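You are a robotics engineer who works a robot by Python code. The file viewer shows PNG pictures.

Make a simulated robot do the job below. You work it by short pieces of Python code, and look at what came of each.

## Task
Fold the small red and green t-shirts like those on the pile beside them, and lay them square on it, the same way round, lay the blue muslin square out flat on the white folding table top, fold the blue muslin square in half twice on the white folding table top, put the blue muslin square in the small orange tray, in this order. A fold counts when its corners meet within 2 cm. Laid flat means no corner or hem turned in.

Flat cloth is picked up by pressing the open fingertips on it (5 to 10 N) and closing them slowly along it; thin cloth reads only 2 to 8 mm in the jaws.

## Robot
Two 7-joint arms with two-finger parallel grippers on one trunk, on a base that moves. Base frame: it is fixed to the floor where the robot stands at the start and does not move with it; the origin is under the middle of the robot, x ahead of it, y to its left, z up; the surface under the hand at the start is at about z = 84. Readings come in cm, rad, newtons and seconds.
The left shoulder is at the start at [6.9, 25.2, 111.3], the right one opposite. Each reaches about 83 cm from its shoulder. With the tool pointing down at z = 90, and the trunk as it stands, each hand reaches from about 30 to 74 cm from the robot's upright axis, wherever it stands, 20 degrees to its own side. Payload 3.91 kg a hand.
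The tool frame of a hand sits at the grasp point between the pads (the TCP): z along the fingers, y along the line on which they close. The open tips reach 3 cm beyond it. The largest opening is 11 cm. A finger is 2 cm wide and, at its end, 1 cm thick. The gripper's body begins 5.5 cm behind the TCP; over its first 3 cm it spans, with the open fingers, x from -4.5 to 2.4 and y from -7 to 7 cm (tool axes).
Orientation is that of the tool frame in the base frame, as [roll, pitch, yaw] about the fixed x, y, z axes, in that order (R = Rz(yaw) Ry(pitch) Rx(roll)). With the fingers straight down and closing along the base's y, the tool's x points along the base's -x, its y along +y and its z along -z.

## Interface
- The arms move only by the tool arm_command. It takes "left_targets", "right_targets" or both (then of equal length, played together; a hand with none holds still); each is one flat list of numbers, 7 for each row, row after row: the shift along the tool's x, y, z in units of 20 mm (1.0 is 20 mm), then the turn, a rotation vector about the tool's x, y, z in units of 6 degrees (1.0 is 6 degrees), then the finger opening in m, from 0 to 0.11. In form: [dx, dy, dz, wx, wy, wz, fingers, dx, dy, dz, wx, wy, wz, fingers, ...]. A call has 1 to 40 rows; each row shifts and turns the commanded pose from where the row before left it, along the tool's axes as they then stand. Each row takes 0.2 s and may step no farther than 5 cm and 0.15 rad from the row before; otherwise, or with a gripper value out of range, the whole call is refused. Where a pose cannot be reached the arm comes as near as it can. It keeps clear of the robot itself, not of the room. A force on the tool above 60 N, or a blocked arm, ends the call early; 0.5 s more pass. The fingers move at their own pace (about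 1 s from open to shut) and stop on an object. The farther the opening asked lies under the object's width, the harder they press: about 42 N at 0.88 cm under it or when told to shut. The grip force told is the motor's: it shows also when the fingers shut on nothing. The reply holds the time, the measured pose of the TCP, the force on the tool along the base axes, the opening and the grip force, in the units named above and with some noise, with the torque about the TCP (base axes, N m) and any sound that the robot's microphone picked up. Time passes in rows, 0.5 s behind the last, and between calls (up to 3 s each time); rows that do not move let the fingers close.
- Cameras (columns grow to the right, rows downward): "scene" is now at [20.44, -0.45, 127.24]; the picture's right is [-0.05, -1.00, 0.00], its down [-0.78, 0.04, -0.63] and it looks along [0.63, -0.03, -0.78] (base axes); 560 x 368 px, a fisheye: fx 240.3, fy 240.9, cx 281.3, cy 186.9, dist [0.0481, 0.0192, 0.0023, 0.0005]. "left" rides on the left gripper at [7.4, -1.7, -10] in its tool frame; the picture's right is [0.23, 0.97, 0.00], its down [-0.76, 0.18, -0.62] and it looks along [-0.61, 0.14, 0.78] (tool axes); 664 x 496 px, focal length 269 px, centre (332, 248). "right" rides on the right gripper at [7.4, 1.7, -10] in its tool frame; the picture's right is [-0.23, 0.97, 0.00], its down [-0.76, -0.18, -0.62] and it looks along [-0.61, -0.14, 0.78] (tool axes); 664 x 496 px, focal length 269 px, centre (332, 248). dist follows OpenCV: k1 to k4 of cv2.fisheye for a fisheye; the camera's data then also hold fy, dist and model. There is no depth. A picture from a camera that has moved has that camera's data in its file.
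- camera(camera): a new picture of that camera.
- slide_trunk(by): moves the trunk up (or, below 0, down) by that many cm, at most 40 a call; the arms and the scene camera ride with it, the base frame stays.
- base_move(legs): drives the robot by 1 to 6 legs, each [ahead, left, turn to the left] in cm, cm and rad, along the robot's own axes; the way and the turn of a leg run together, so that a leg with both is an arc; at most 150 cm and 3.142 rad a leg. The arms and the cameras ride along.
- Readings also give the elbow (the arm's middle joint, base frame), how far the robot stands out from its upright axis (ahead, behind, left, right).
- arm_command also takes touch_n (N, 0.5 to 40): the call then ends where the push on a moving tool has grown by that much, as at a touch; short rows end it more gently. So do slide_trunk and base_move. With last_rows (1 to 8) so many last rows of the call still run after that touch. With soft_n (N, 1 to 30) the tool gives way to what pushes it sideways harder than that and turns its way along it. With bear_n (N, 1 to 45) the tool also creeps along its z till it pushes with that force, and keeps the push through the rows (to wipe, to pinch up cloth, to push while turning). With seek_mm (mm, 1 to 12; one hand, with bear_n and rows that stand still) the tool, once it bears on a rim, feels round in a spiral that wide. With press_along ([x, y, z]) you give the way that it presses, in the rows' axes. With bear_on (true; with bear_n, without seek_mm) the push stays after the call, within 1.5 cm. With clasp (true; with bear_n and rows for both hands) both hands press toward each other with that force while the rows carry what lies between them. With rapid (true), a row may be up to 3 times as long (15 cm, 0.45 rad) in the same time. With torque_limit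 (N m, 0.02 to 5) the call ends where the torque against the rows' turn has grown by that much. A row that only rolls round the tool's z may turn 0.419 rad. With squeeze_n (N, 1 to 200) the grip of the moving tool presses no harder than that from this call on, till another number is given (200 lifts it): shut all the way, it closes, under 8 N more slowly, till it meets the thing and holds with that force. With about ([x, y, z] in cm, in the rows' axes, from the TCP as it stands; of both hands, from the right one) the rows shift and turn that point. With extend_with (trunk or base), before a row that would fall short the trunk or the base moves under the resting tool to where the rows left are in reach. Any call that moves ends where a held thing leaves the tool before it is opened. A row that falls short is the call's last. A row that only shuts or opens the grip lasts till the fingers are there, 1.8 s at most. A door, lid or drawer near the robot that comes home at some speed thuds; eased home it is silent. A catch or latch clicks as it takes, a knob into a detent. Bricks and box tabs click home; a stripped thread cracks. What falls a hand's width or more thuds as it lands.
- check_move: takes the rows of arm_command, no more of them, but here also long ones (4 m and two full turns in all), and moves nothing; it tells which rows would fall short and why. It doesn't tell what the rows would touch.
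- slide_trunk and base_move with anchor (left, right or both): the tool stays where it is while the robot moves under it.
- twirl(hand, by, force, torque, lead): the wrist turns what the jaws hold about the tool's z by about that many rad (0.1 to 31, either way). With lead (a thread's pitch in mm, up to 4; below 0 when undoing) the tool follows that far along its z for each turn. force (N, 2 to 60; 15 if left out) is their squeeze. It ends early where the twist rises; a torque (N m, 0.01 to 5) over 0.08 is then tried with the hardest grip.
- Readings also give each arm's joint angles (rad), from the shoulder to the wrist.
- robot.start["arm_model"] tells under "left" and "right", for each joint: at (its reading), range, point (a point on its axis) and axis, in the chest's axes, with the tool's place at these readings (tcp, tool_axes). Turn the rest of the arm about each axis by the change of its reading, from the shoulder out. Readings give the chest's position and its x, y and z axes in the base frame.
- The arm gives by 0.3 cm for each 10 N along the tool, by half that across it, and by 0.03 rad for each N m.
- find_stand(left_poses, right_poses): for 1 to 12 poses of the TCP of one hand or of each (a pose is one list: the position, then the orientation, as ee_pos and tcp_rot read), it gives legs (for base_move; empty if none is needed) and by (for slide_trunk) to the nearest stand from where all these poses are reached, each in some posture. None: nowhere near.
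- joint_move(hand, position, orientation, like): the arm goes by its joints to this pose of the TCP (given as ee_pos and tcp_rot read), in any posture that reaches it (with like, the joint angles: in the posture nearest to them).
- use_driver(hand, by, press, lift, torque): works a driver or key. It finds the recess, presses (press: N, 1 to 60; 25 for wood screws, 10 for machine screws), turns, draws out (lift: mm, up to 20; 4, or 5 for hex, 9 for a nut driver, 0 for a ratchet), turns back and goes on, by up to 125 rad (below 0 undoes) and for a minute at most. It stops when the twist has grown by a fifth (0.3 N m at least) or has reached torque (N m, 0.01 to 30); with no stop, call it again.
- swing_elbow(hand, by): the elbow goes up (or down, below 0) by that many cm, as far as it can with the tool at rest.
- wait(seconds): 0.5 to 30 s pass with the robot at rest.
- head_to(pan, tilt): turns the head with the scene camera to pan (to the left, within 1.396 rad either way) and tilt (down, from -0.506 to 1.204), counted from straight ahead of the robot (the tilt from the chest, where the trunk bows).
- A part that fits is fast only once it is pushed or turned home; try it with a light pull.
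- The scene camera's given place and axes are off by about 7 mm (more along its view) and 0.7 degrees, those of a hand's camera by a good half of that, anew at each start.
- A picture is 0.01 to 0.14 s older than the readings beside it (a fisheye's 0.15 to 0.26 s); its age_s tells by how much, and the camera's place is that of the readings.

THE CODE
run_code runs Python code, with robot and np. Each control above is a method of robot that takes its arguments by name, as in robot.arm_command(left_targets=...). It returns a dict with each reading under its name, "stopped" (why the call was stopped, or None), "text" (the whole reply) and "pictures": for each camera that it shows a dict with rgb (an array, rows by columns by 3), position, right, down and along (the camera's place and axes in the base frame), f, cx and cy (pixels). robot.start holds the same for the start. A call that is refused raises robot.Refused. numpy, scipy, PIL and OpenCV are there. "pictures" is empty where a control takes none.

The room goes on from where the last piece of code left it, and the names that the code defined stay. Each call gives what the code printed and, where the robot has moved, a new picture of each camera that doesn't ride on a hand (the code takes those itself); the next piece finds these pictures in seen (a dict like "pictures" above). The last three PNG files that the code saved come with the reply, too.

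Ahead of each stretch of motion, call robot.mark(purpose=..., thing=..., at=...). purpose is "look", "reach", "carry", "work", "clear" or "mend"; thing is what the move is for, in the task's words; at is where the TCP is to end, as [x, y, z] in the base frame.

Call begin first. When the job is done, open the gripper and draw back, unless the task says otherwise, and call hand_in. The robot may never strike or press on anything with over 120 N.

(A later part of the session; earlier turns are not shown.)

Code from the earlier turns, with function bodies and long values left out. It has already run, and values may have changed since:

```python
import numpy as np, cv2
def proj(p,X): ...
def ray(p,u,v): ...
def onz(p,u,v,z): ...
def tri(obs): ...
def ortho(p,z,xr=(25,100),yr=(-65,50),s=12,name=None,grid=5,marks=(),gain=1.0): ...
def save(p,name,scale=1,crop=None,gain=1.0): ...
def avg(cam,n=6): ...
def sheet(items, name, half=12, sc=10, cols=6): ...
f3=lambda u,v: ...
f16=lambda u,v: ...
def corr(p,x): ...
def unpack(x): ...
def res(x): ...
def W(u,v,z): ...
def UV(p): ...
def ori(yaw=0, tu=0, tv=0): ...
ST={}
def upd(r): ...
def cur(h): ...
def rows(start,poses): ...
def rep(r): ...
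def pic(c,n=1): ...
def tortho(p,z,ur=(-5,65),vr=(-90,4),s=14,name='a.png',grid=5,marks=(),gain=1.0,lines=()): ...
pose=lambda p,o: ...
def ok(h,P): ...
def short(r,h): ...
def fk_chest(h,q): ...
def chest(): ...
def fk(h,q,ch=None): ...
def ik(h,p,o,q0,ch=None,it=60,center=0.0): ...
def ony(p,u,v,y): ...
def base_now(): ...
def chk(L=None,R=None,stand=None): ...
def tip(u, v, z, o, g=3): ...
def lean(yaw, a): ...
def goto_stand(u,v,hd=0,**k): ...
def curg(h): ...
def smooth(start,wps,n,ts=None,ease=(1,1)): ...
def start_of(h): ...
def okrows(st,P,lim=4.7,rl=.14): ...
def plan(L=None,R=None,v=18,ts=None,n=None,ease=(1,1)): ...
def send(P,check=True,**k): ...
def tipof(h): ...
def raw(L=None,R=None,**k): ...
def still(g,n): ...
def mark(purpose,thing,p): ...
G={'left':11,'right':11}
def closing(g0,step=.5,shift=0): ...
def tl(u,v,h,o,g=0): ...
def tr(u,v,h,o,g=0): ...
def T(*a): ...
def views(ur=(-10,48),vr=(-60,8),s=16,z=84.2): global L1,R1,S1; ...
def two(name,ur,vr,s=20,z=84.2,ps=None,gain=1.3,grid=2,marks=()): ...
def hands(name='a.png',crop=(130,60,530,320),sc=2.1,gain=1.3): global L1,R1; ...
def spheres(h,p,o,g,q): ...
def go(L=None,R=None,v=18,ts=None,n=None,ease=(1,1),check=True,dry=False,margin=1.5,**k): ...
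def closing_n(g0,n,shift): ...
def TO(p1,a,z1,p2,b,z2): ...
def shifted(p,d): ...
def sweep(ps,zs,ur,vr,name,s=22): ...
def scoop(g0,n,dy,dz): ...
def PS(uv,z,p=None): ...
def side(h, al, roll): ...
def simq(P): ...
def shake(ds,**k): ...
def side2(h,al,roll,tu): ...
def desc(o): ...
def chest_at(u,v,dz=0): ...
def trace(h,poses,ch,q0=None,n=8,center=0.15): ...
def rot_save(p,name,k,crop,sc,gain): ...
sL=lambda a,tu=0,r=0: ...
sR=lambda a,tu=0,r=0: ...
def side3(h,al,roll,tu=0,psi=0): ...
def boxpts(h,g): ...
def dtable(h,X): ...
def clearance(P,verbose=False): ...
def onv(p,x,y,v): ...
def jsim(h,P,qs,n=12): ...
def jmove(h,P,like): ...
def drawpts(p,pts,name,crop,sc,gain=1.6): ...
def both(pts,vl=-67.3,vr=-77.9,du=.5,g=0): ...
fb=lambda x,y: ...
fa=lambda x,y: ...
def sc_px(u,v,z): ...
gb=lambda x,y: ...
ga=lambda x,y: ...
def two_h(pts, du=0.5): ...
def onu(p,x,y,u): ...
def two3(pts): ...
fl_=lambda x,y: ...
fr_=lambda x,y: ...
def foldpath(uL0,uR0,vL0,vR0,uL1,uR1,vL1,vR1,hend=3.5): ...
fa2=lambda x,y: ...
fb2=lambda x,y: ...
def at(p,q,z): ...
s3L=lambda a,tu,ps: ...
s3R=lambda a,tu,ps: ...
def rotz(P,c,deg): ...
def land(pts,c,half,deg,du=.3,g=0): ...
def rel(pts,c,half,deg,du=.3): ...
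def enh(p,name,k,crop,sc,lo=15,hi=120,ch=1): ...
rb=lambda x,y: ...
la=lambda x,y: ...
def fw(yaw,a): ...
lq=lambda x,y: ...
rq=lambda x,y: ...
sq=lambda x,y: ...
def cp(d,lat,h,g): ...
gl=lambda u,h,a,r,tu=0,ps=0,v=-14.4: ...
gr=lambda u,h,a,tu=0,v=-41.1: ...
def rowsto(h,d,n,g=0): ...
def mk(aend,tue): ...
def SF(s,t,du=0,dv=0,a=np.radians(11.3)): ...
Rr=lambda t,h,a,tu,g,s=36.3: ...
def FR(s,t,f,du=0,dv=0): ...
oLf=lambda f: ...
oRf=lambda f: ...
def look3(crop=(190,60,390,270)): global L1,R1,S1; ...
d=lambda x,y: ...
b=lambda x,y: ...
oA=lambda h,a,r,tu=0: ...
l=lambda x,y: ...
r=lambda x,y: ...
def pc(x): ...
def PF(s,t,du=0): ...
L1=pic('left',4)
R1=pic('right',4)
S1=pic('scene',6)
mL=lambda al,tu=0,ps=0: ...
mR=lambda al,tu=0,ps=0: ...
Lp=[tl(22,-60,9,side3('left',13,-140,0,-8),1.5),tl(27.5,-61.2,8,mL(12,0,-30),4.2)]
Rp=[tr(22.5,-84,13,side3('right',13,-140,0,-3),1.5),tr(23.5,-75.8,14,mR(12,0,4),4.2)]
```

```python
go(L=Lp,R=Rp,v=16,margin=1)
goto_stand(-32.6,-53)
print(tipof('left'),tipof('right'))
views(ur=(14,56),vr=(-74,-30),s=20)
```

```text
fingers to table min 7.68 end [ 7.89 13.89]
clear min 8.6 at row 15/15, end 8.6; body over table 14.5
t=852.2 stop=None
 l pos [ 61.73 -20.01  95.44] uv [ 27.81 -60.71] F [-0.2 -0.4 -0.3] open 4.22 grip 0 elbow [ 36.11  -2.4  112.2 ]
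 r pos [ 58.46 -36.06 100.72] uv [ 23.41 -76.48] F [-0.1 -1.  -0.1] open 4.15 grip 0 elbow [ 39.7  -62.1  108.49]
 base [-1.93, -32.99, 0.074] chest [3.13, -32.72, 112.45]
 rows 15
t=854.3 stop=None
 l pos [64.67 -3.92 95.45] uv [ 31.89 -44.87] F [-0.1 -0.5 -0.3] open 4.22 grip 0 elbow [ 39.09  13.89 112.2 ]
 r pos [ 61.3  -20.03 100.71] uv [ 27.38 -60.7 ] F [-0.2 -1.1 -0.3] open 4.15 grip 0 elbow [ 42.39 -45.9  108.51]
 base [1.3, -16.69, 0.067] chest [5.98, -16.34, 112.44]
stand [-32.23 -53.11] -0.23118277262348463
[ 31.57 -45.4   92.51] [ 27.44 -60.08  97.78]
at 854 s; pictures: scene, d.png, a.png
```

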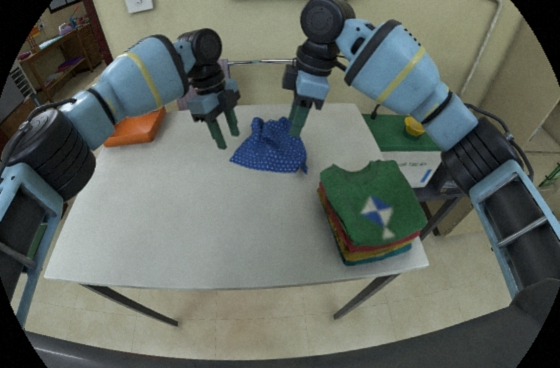

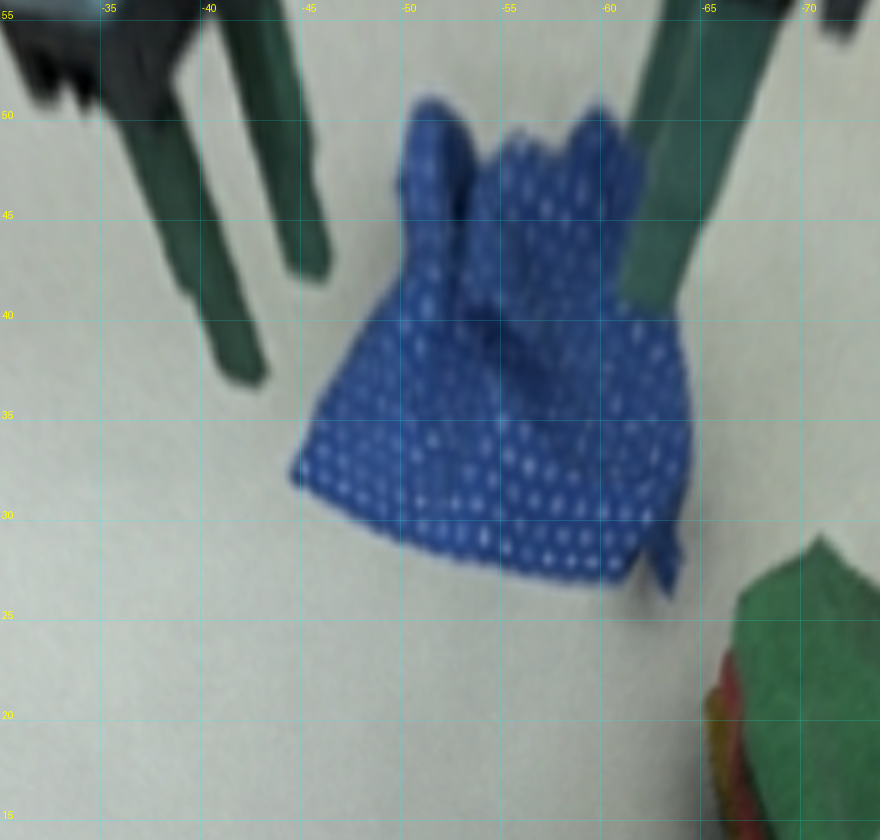

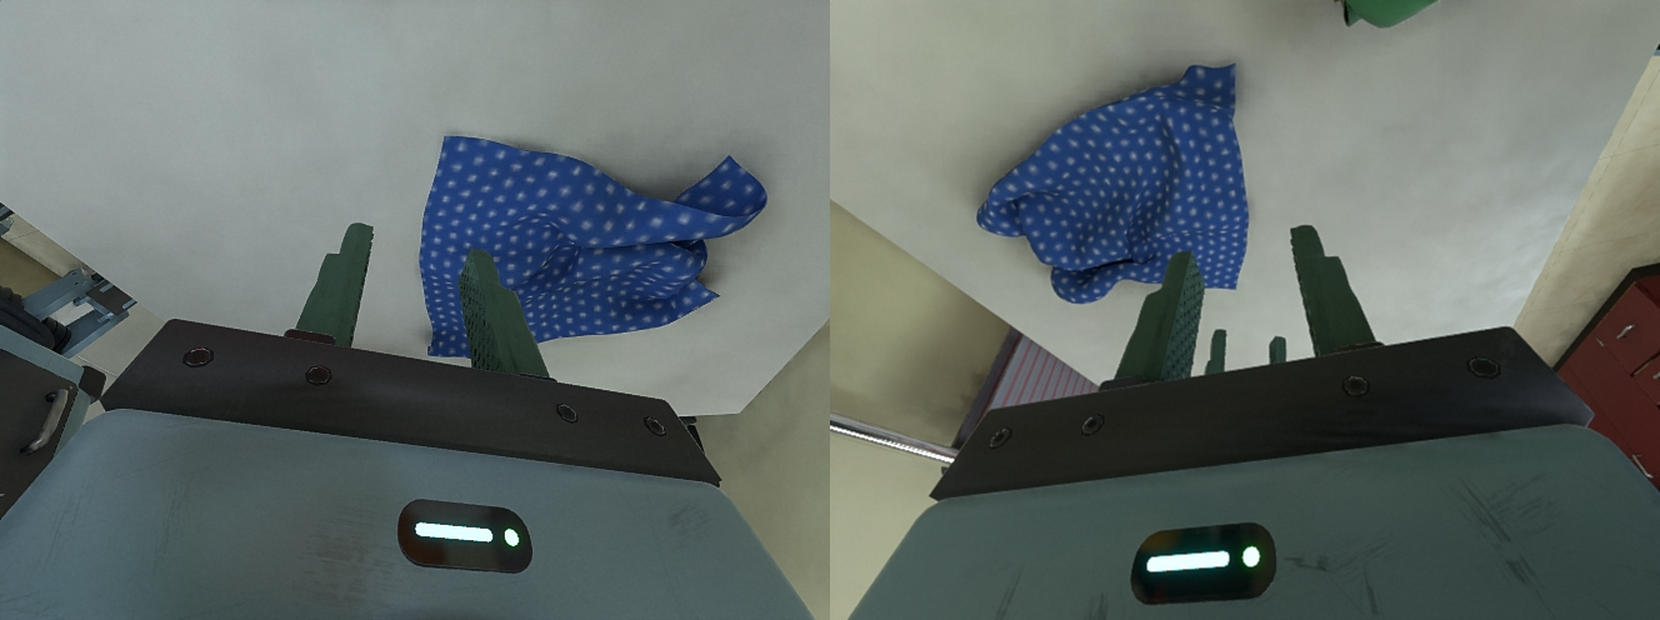

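```python
tortho(L1,84.5,ur=(22,54),vr=(-70,-38),s=24,name='a.png',grid=2,gain=1.6)
tortho(R1,83.8,ur=(22,54),vr=(-70,-38),s=24,name='b.png',grid=2,gain=1.6)
print('B',at(L1,(444/1.25,136/1.25),84.5),at(R1,((1237-830)/1.25,289/1.25),83.8))
```

```text
B [ 33.1 -44. ] [ 32.3 -44.3]
at 854 s; pictures: a.png, b.png
```

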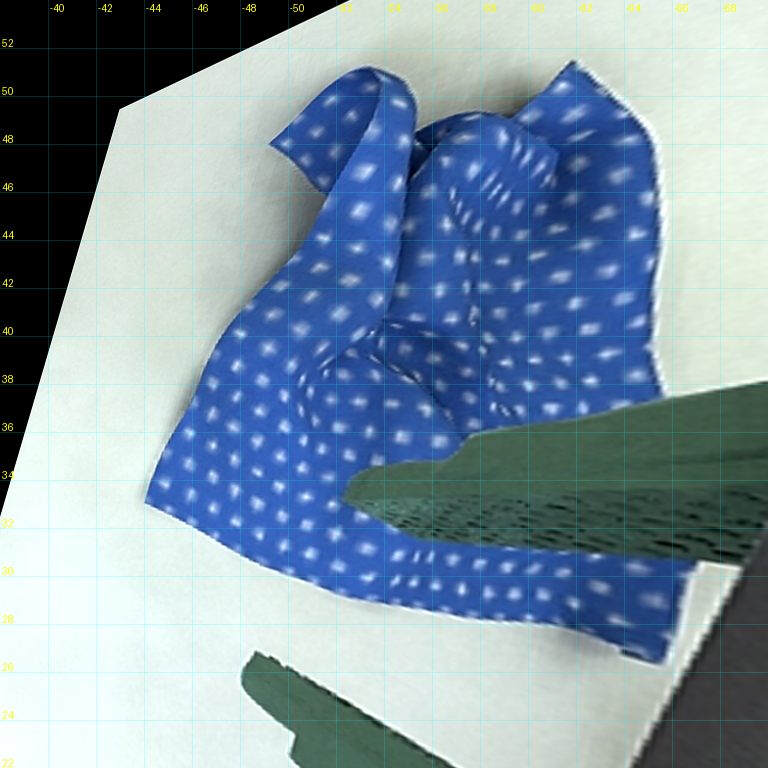

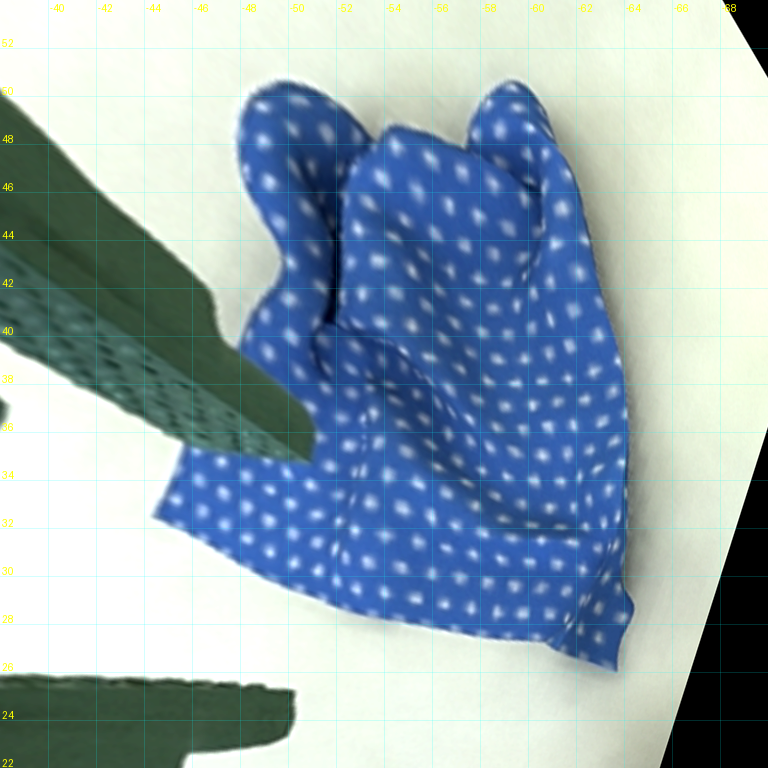

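```python
Lp=[tl(32.1,-45.2,3.5,mL(7,0,-30),4.2),tl(32.2,-45.2,.7,mL(5,0,-31),4.2)]
Rp=[tr(27.2,-59.7,5.5,mR(8,0,4),4.2),tr(27.2,-59.6,.7,mR(6,0,4),4.2)]
go(L=Lp,R=Rp,v=13,margin=1)
raw(L=still(4.2,5)+closing_n(4.2,8,1),R=still(4.2,5)+closing_n(4.2,8,-1),bear_n=6)
print(tipof('left'),tipof('right'))
views(ur=(14,56),vr=(-74,-30),s=20)
```

```text
fingers to table min 0.70 end [0.71 0.7 ]
clear min 5.4 at row 7/7, end 5.4; body over table 9.0
t=856.2 stop=None
 l pos [65.15 -3.9  88.16] uv [ 32.37 -44.88] F [ 0.  -0.2 -0.3] open 4.22 grip 0 elbow [ 39.21  13.   108.91]
 r pos [ 61.06 -19.12  87.47] uv [ 27.21 -59.77] F [-0.1 -0.9  0. ] open 4.15 grip 0 elbow [ 41.5  -44.61 102.4 ]
 base [1.31, -16.64, 0.069] chest [6.01, -16.21, 112.46]
 rows 7
t=859.4 stop=None
 l pos [66.97 -4.97 87.73] uv [ 34.11 -46.08] F [-0.8  0.1  4.4] open 0.00 grip 24 elbow [ 39.41   8.42 108.7 ]
 r pos [ 63.05 -19.03  86.95] uv [ 29.2  -59.82] F [-2.1 -1.4  8. ] open 0.00 grip 24 elbow [ 41.73 -43.   102.79]
 base [1.31, -16.64, 0.067] chest [5.93, -16.23, 112.44]
 tips [ 33.97 -46.31  84.74] [ 29.24 -59.51  83.97]
[ 33.97 -46.31  84.74] [ 29.24 -59.51  83.97]
at 859 s; pictures: scene, d.png, a.png
```

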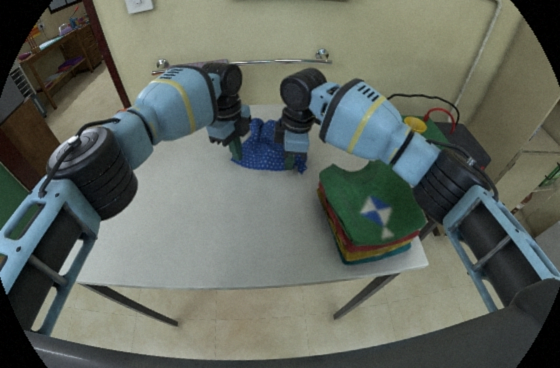

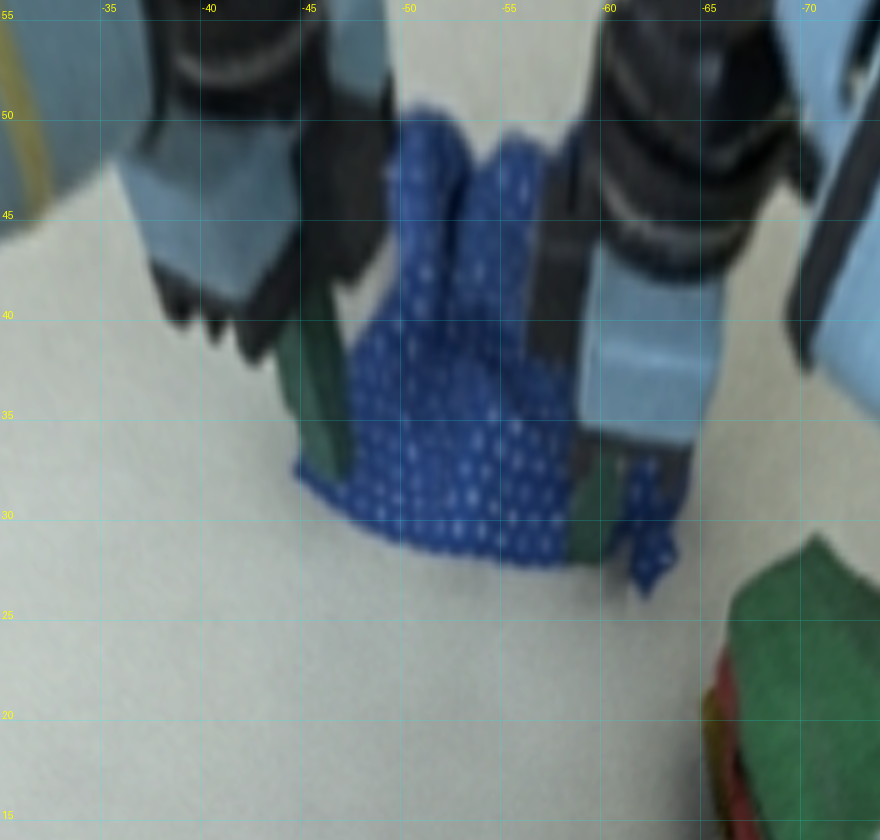

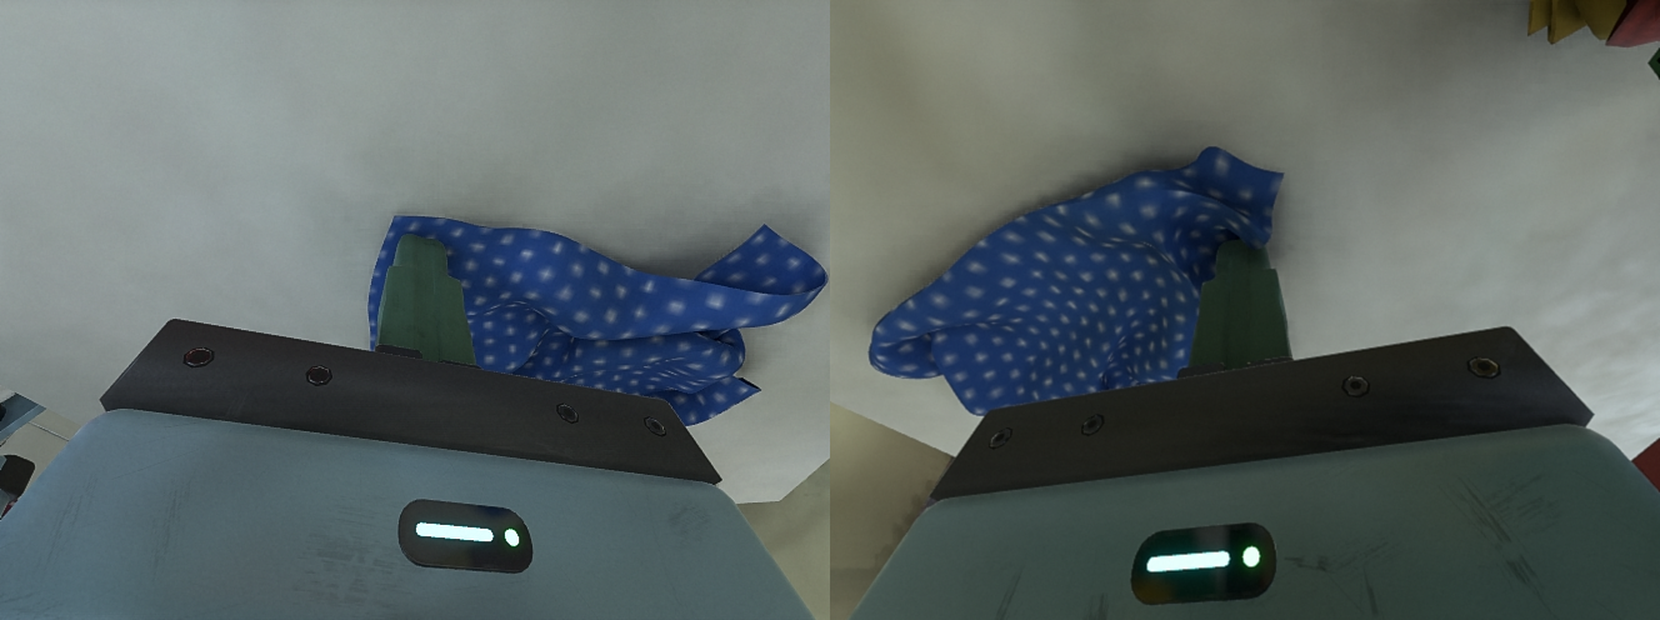

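```python
mark('mend','blue muslin square: two near corners',tl(34.2,-46.5,.3,mL(4,0,-31),3))
go(L=[tl(34.0,-46.3,1.2,mL(5,0,-31),.6),tl(34.2,-46.5,1.3,mL(4,0,-31),3.1)],R=[tr(29.3,-59.5,1.2,mR(6,0,4),.6),tr(29.7,-59.5,1.3,mR(4,0,4),3.1)],n=4,margin=1)
L1=pic('left',2);R1=pic('right',2)
tortho(L1,84.5,ur=(26,42),vr=(-54,-38),s=44,name='a.png',grid=1,gain=1.6)
tortho(R1,83.8,ur=(22,38),vr=(-68,-52),s=44,name='b.png',grid=1,gain=1.6)
print(tipof('left'),tipof('right'))
```

```text
fingers to table min 0.56 end [1.33 1.33]
clear min 3.3 at row 4/4, end 3.3; body over table 8.9
t=860.7 stop=None
 l pos [67.23 -5.13 88.47] uv [ 34.35 -46.25] F [-0.3 -0.5 -0.1] open 3.12 grip 0 elbow [ 39.4   8.1 109.1]
 r pos [ 63.59 -18.88  87.76] uv [ 29.75 -59.71] F [-0.5 -0.4 -0.2] open 3.10 grip 0 elbow [ 42.01 -41.99 103.7 ]
 base [1.31, -16.64, 0.069] chest [6.03, -16.22, 112.44]
 rows 4
[ 34.26 -46.44  85.48] [ 29.75 -59.5   84.77]
at 861 s; pictures: scene, a.png, b.png
```

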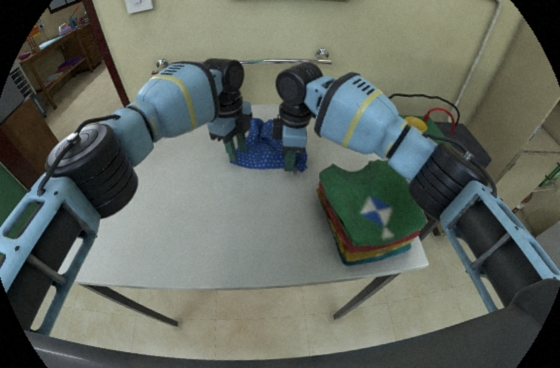

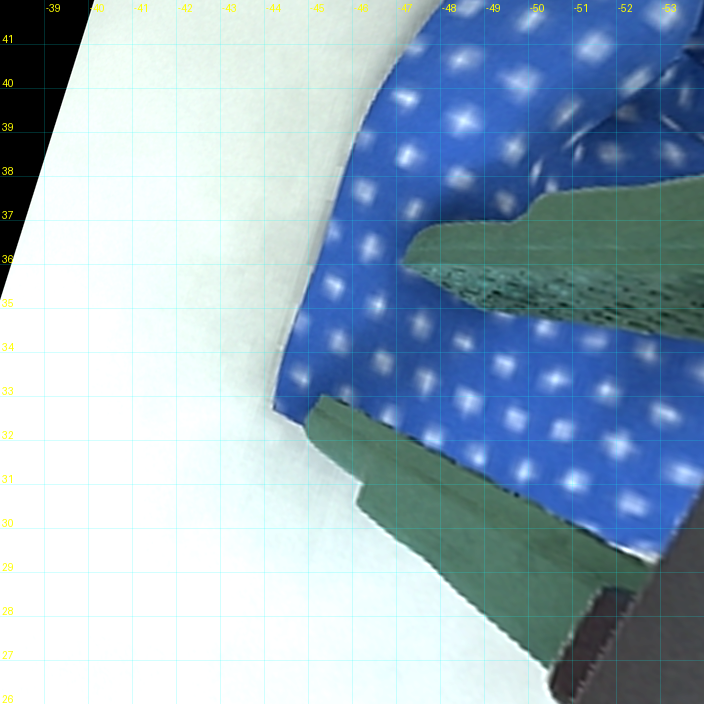

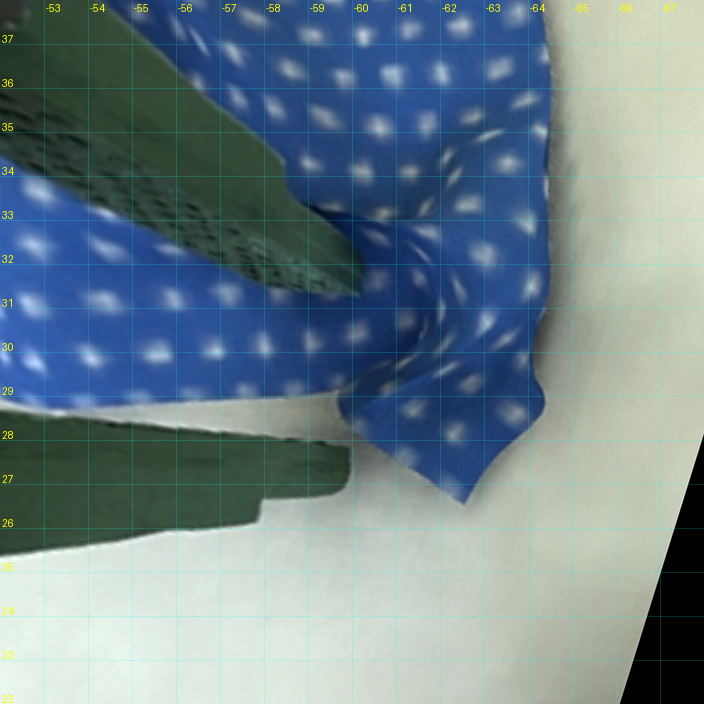

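```python
go(L=[tl(34.15,-46.45,1.2,mL(4,0,-31),3.1),tl(34.1,-46.4,1.0,mL(4,0,-31),3.1),tl(34.05,-46.35,.6,mL(4,0,-31),3.1)],R=[tr(29.7,-59.2,2.8,mR(6,0,2),3.1),tr(31.0,-58.6,2.6,mR(7,0,0),3.1),tr(31.1,-58.6,.6,mR(7,0,0),3.1)],n=5,margin=1)
raw(L=still(3.1,5)+closing_n(3.1,8,0),R=still(3.1,5)+closing_n(3.1,8,0),bear_n=7)
print(tipof('left'),tipof('right'))
views(ur=(14,56),vr=(-74,-30),s=20)
```

```text
fingers to table min 0.58 end [0.63 0.58]
clear min 2.4 at row 4/5, end 2.4; body over table 8.8
t=862.0 stop=None
 l pos [67.08 -5.12 88.08] uv [ 34.2  -46.23] F [-0.3 -0.2 -0.1] open 3.12 grip 0 elbow [ 39.4    8.   108.92]
 r pos [ 64.95 -18.08  87.35] uv [ 31.16 -59.01] F [-0.4 -0.6  0.2] open 3.10 grip 0 elbow [ 42.01 -40.6  103.79]
 base [1.31, -16.64, 0.069] chest [6.04, -16.22, 112.44]
 rows 5
t=875.3 stop=stopped in row 12 (right hand): the held thing left the tool; the commanded pose is now the measured one
 l pos [67.08 -5.21 87.73] uv [ 34.2  -46.32] F [-0.2 -0.5  1.4] open 0.62 grip 0 elbow [ 39.4    7.89 108.61]
 r pos [ 65.02 -17.93  87.  ] uv [ 31.24 -58.87] F [-0.2 -0.3  1.1] open 0.60 grip 1 elbow [ 41.89 -40.48 103.48]
 base [1.31, -16.64, 0.069] chest [6.0, -16.24, 112.43]
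 tips [ 34.08 -46.51  84.74] [ 31.25 -58.49  84.02]
[ 34.08 -46.51  84.74] [ 31.25 -58.49  84.02]
at 875 s; pictures: scene, d.png, a.png
```

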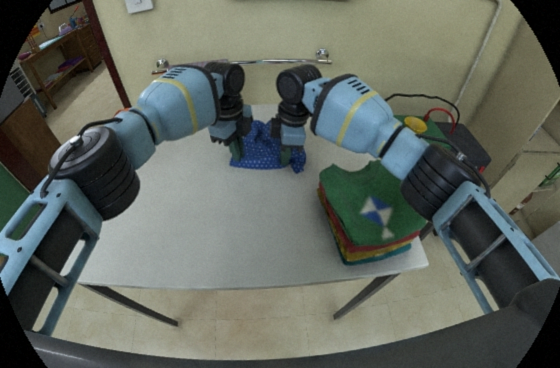

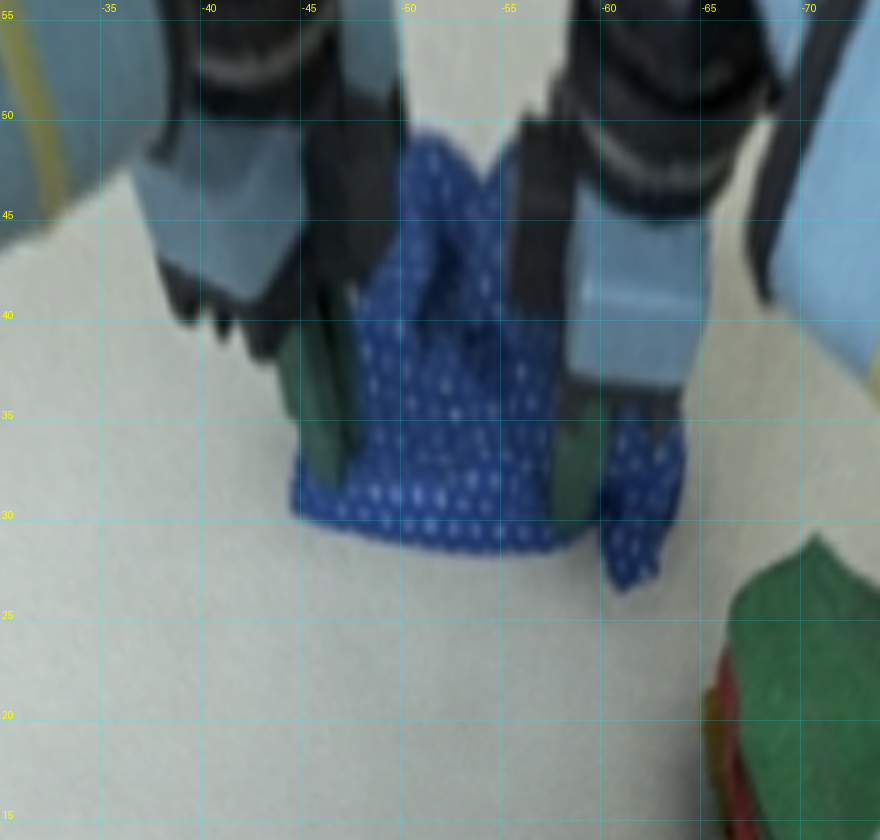

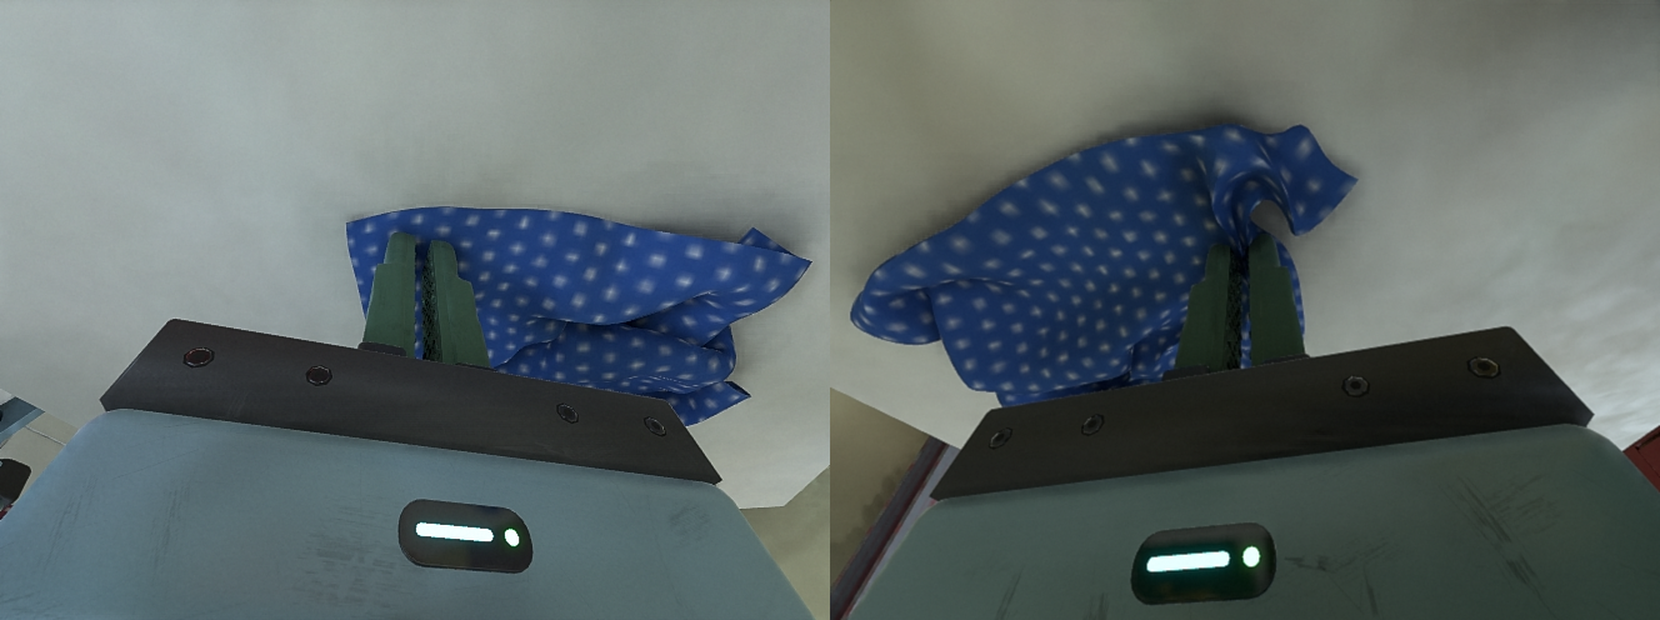

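```python
print([k for k in ST.keys()])
print(ST.get('text'))
print(G)
rot_save(R1,'a.png',0,(260,80,440,260),5,1.9);rot_save(L1,'b.png',0,(250,130,430,310),5,1.9)
```

```text
['stopped', 'time', 'left_ee_pos', 'left_tcp_rot', 'left_force', 'left_moment', 'left_opening', 'left_grasp_force', 'left_joint angles', 'left_elbow', 'right_ee_pos', 'right_tcp_rot', 'right_force', 'right_moment', 'right_opening', 'right_grasp_force', 'right_joint angles', 'right_elbow', 'trunk travel left (down, up)', 'robot x, y, heading', 'stands out', 'chest position', 'chest axes', 'head pan, tilt', 'arm_model', "right joints allow a turn about the tool's z of", 'left_mean force', 'right_mean force', "left joints allow a turn about the tool's z of", 'stops so far', 'stopped in row 8 (left hand)', 'right hand out of reach, approached as far as the arm can', 'stopped in row 12 (right hand)']
None
{'left': 0.0, 'right': 0.0}
at 875 s; pictures: a.png, b.png
```

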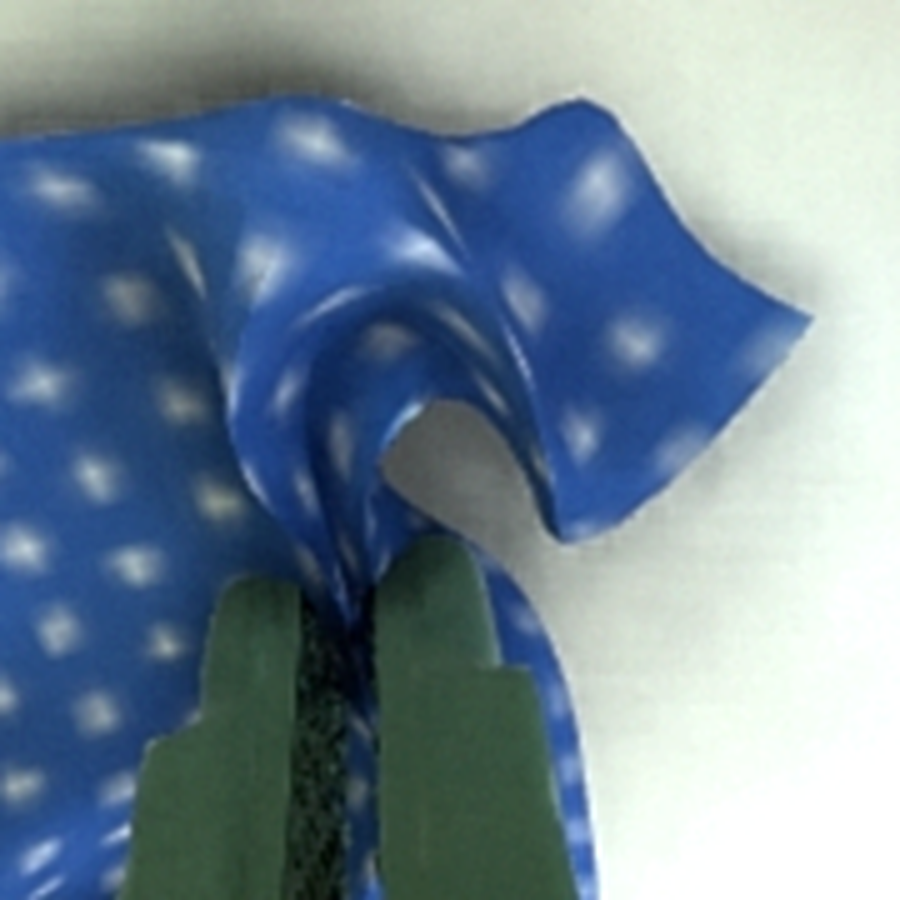

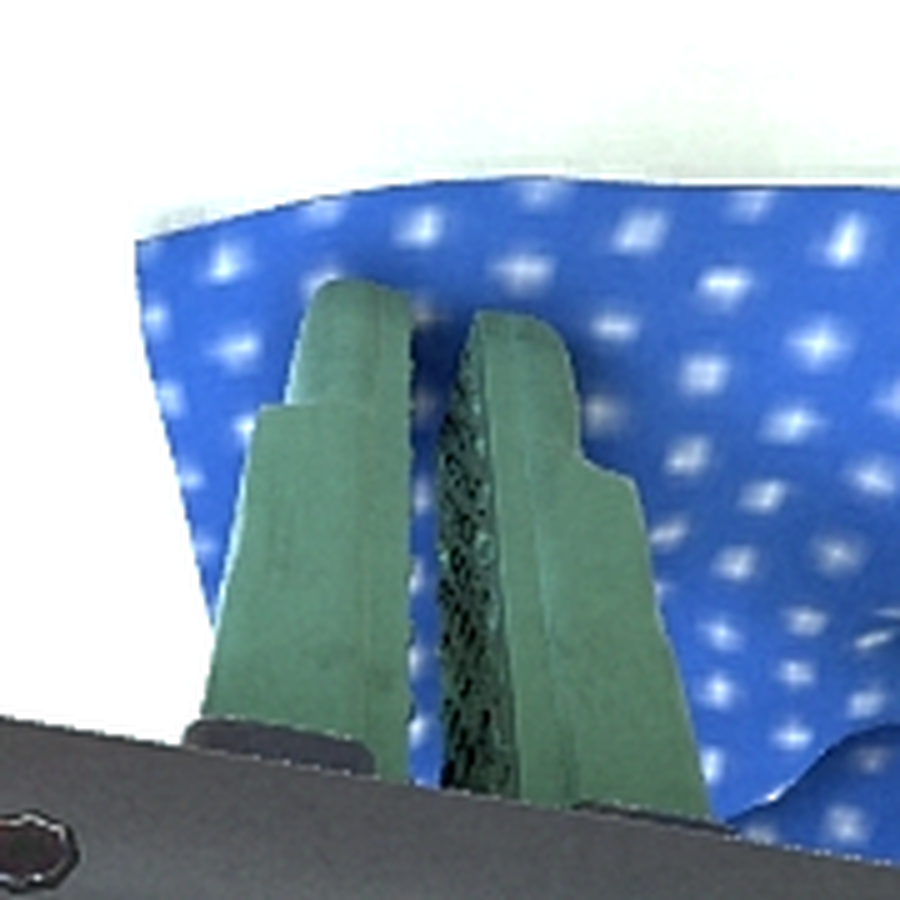

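```python
B=at(L1,(277.3,178.3),84.5);E=at(L1,(291,250),84.5);print('B',B,'edge',E,'side',at(L1,(360,165.5),84.5))
e1=(E-B)/np.linalg.norm(E-B);e2=np.array([-e1[1],e1[0]]);e2=e2*np.sign(e2[0]);ps=np.degrees(np.arctan2(e2[1],e2[0]));print(e1,e2,ps)
g=3.4;C=B+1.9*e1+(0.9+g/2)*e2;print(C)
oB=mL(4,1.5,ps)
G['right']=0.0
pR=cur('right')
go(L=[tl(33.9,-46.5,1.3,mL(4,.7,(ps-31)/2),1.2),tl(*C,1.3,oB,g),tl(*C,.7,oB,g)],R=[(pR[0],pR[1],0)]*3,n=6,margin=1)
m0=np.array(ST['left_moment']);f0=np.array(ST['left_force']);print(m0,f0)
raw(L=still(g,6),bear_n=7)
m=np.array(ST['left_moment'])-m0;f=np.array(ST['left_force'])-f0;M=cur('left')[1].as_matrix();print('tool m',M.T@m,'tool f',M.T@f,tipof('left'))
```

```text
B [ 31.6 -44.3] edge [ 30.2 -49.3] side [ 35.9 -44.8]
[-0.27 -0.96] [ 0.96 -0.27] -15.642246457208751
[ 33.59 -46.83]
fingers to table min 0.19 end [0.66 0.19]
clear min 2.3 at row 1/6, end 3.0; body over table 8.4
t=876.9 stop=None
 l pos [66.49 -5.53 88.1 ] uv [ 33.59 -46.6 ] F [ 0.1 -0.3 -0.2] open 3.40 grip 0 elbow [ 39.32  10.8  108.49]
 r pos [ 65.01 -17.94  87.  ] uv [ 31.23 -58.88] F [-0.4 -0.4  2.1] open 0.20 grip 41 elbow [ 41.89 -40.48 103.48]
 base [1.31, -16.64, 0.069] chest [6.02, -16.22, 112.44]
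 rows 6
[0.04 0.04 0.  ] [ 0.1 -0.3 -0.2]
t=878.2 stop=None
 l pos [66.49 -5.51 87.72] uv [ 33.59 -46.58] F [ 0.4 -0.2  6.7] open 3.40 grip 0 elbow [ 39.32  10.69 108.29]
 r pos [ 64.98 -17.94  87.  ] uv [ 31.2  -58.87] F [ 0.3 -0.3  2.1] open 0.20 grip 41 elbow [ 41.89 -40.48 103.48]
 base [1.31, -16.64, 0.069] chest [5.95, -16.22, 112.45]
 tips [ 33.6  -46.8   84.73] [ 31.21 -58.5   84.02]
tool m [0.11 0.1  0.  ] tool f [-0.32  0.44 -6.89] [ 33.6  -46.8   84.73]
at 878 s; pictures: scene
```

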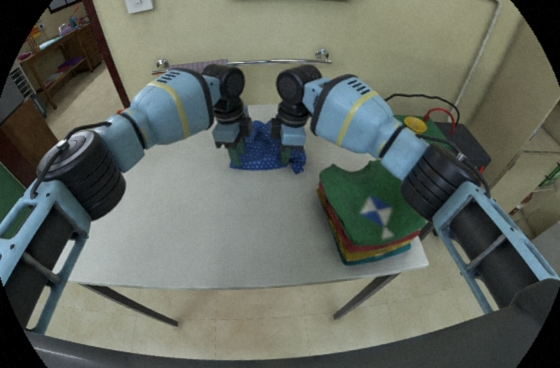

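```python
def bal(h,m0,f0):
    m=np.array(ST[h+'_moment'])-m0;f=np.array(ST[h+'_force'])-f0;M=cur(h)[1].as_matrix();mt=M.T@m;ft=M.T@f
    y=(mt[0]+.03*ft[1])/ft[2]*100
    print(h,'load at y=%.2f cm, fz %.1f'%(y,ft[2]),desc(cur(h)[1]),'yz %.4f'%M[2,1]);return y
bal('left',m0,f0)
raw(L=[[0,0,0,.11,0,0,g/100]]+still(g,3),bear_n=9)
bal('left',m0,f0)
```

```text
left load at y=-1.83 cm, fz -6.9 x[ 0.27  0.96 -0.07] y[ 0.96 -0.27  0.02] z[ 0.   -0.07 -1.  ] yz 0.0245
t=879.2 stop=None
 l pos [66.52 -5.52 87.7 ] uv [ 33.62 -46.59] F [-0.1  0.8  9. ] open 3.40 grip 0 elbow [ 39.3  10.3 108.3]
 r pos [ 64.97 -17.94  87.  ] uv [ 31.19 -58.87] F [ 0.1 -0.5  1.7] open 0.20 grip 41 elbow [ 41.89 -40.48 103.48]
 base [1.31, -16.64, 0.069] chest [5.93, -16.22, 112.45]
 tips [ 33.61 -46.8   84.71] [ 31.2  -58.5   84.02]
left load at y=-0.70 cm, fz -9.3 x[ 0.27  0.96 -0.07] y[ 0.96 -0.27  0.02] z[-0.   -0.07 -1.  ] yz 0.0176
at 879 s; pictures: scene
```

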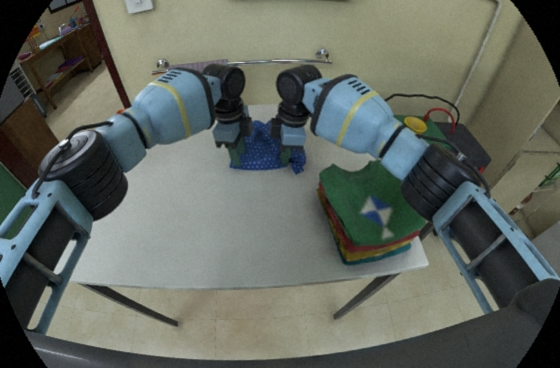

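```python
raw(L=closing_n(g,8,0),bear_n=9)
views(ur=(14,56),vr=(-74,-30),s=20)
```

```text
t=882.6 stop=None
 l pos [66.51 -5.66 87.7 ] uv [ 33.6  -46.73] F [-0.3 -0.8  8.3] open 0.15 grip 42 elbow [ 39.3  10.3 108.3]
 r pos [ 64.97 -17.95  87.  ] uv [ 31.19 -58.88] F [ 0.  -0.6  1.6] open 0.20 grip 42 elbow [ 41.89 -40.48 103.48]
 base [1.31, -16.64, 0.069] chest [5.93, -16.23, 112.45]
 tips [ 33.61 -46.95  84.71] [ 31.2  -58.51  84.02]
at 883 s; pictures: scene, d.png, a.png
```

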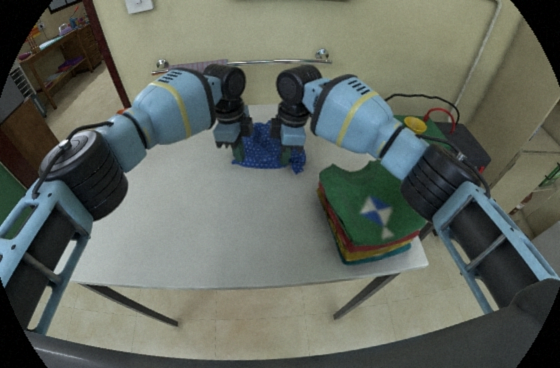

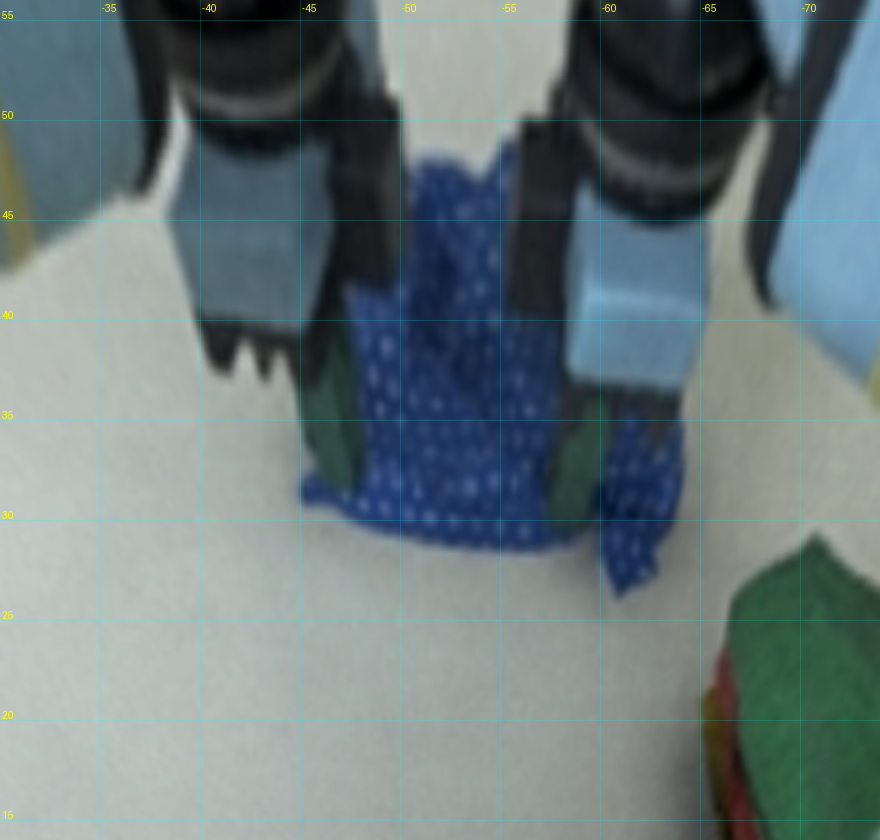

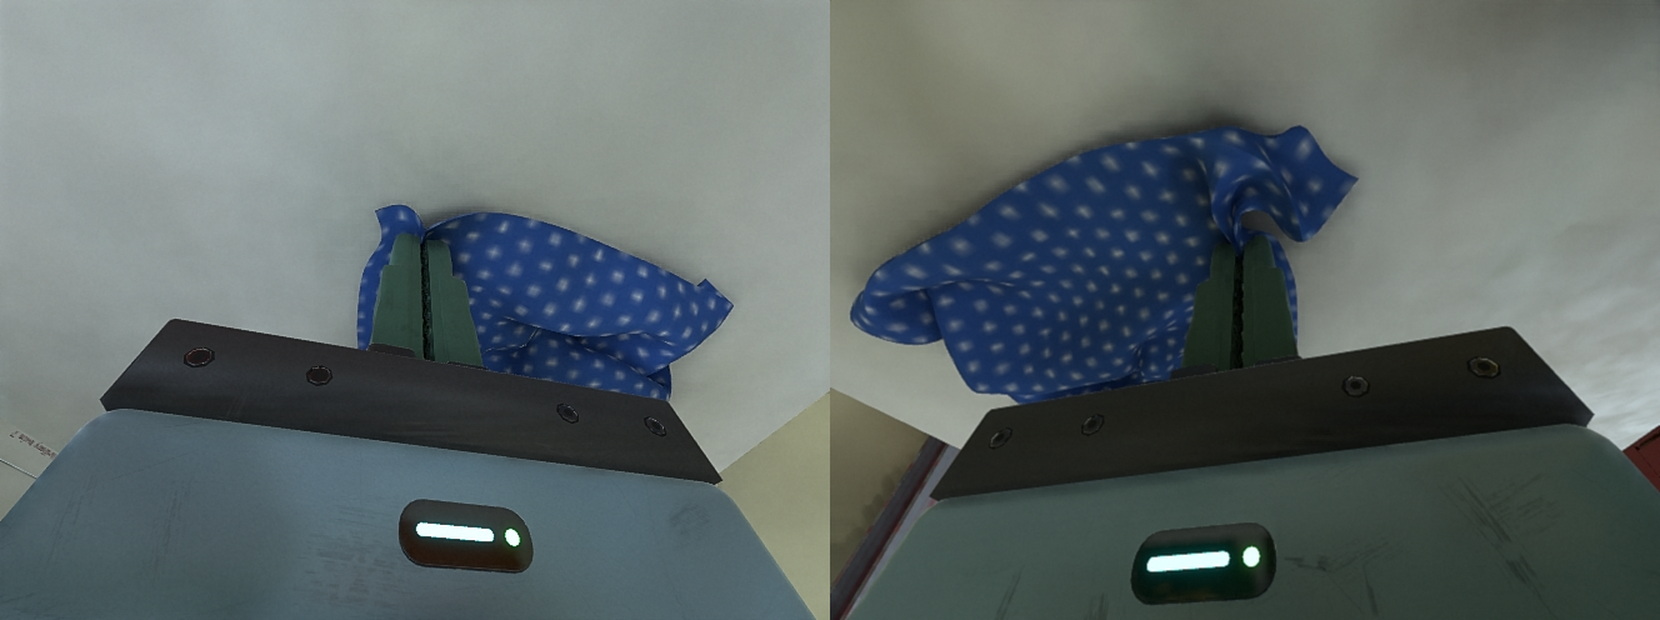

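```python
Lp=[tl(33.3,-46.5,4,mL(4,2,-12),0),tl(32.5,-45,13,mL(4,4,-5),0),tl(30.6,-43,22.5,mL(4,5,0),0)]
Rp=[tr(31.4,-58.3,4,mR(6,2,0),0),tr(31.5,-57,13,mR(5,4,0),0),tr(30,-55.2,22.5,mR(4,5,0),0)]
mark('carry','blue muslin square: lift to let it hang out',Lp[-1])
go(L=Lp,R=Rp,v=16,margin=1)
look3((170,40,370,220))
```

```text
fingers to table min 1.29 end [22.44 22.44]
clear min 3.0 at row 1/9, end 3.4; body over table 9.5
t=884.9 stop=None
 l pos [ 63.16  -1.87 109.53] uv [ 30.53 -42.71] F [ 0.  -0.4 -0.5] open 0.15 grip 43 elbow [ 37.81  16.49 118.9 ]
 r pos [ 63.3  -14.49 109.21] uv [ 29.77 -55.31] F [-0.5 -0.6 -0.2] open 0.20 grip 42 elbow [ 42.19 -36.49 115.92]
 base [1.31, -16.64, 0.069] chest [6.0, -16.2, 112.49]
 rows 9
at 886 s; pictures: scene, a.png, b.png
```

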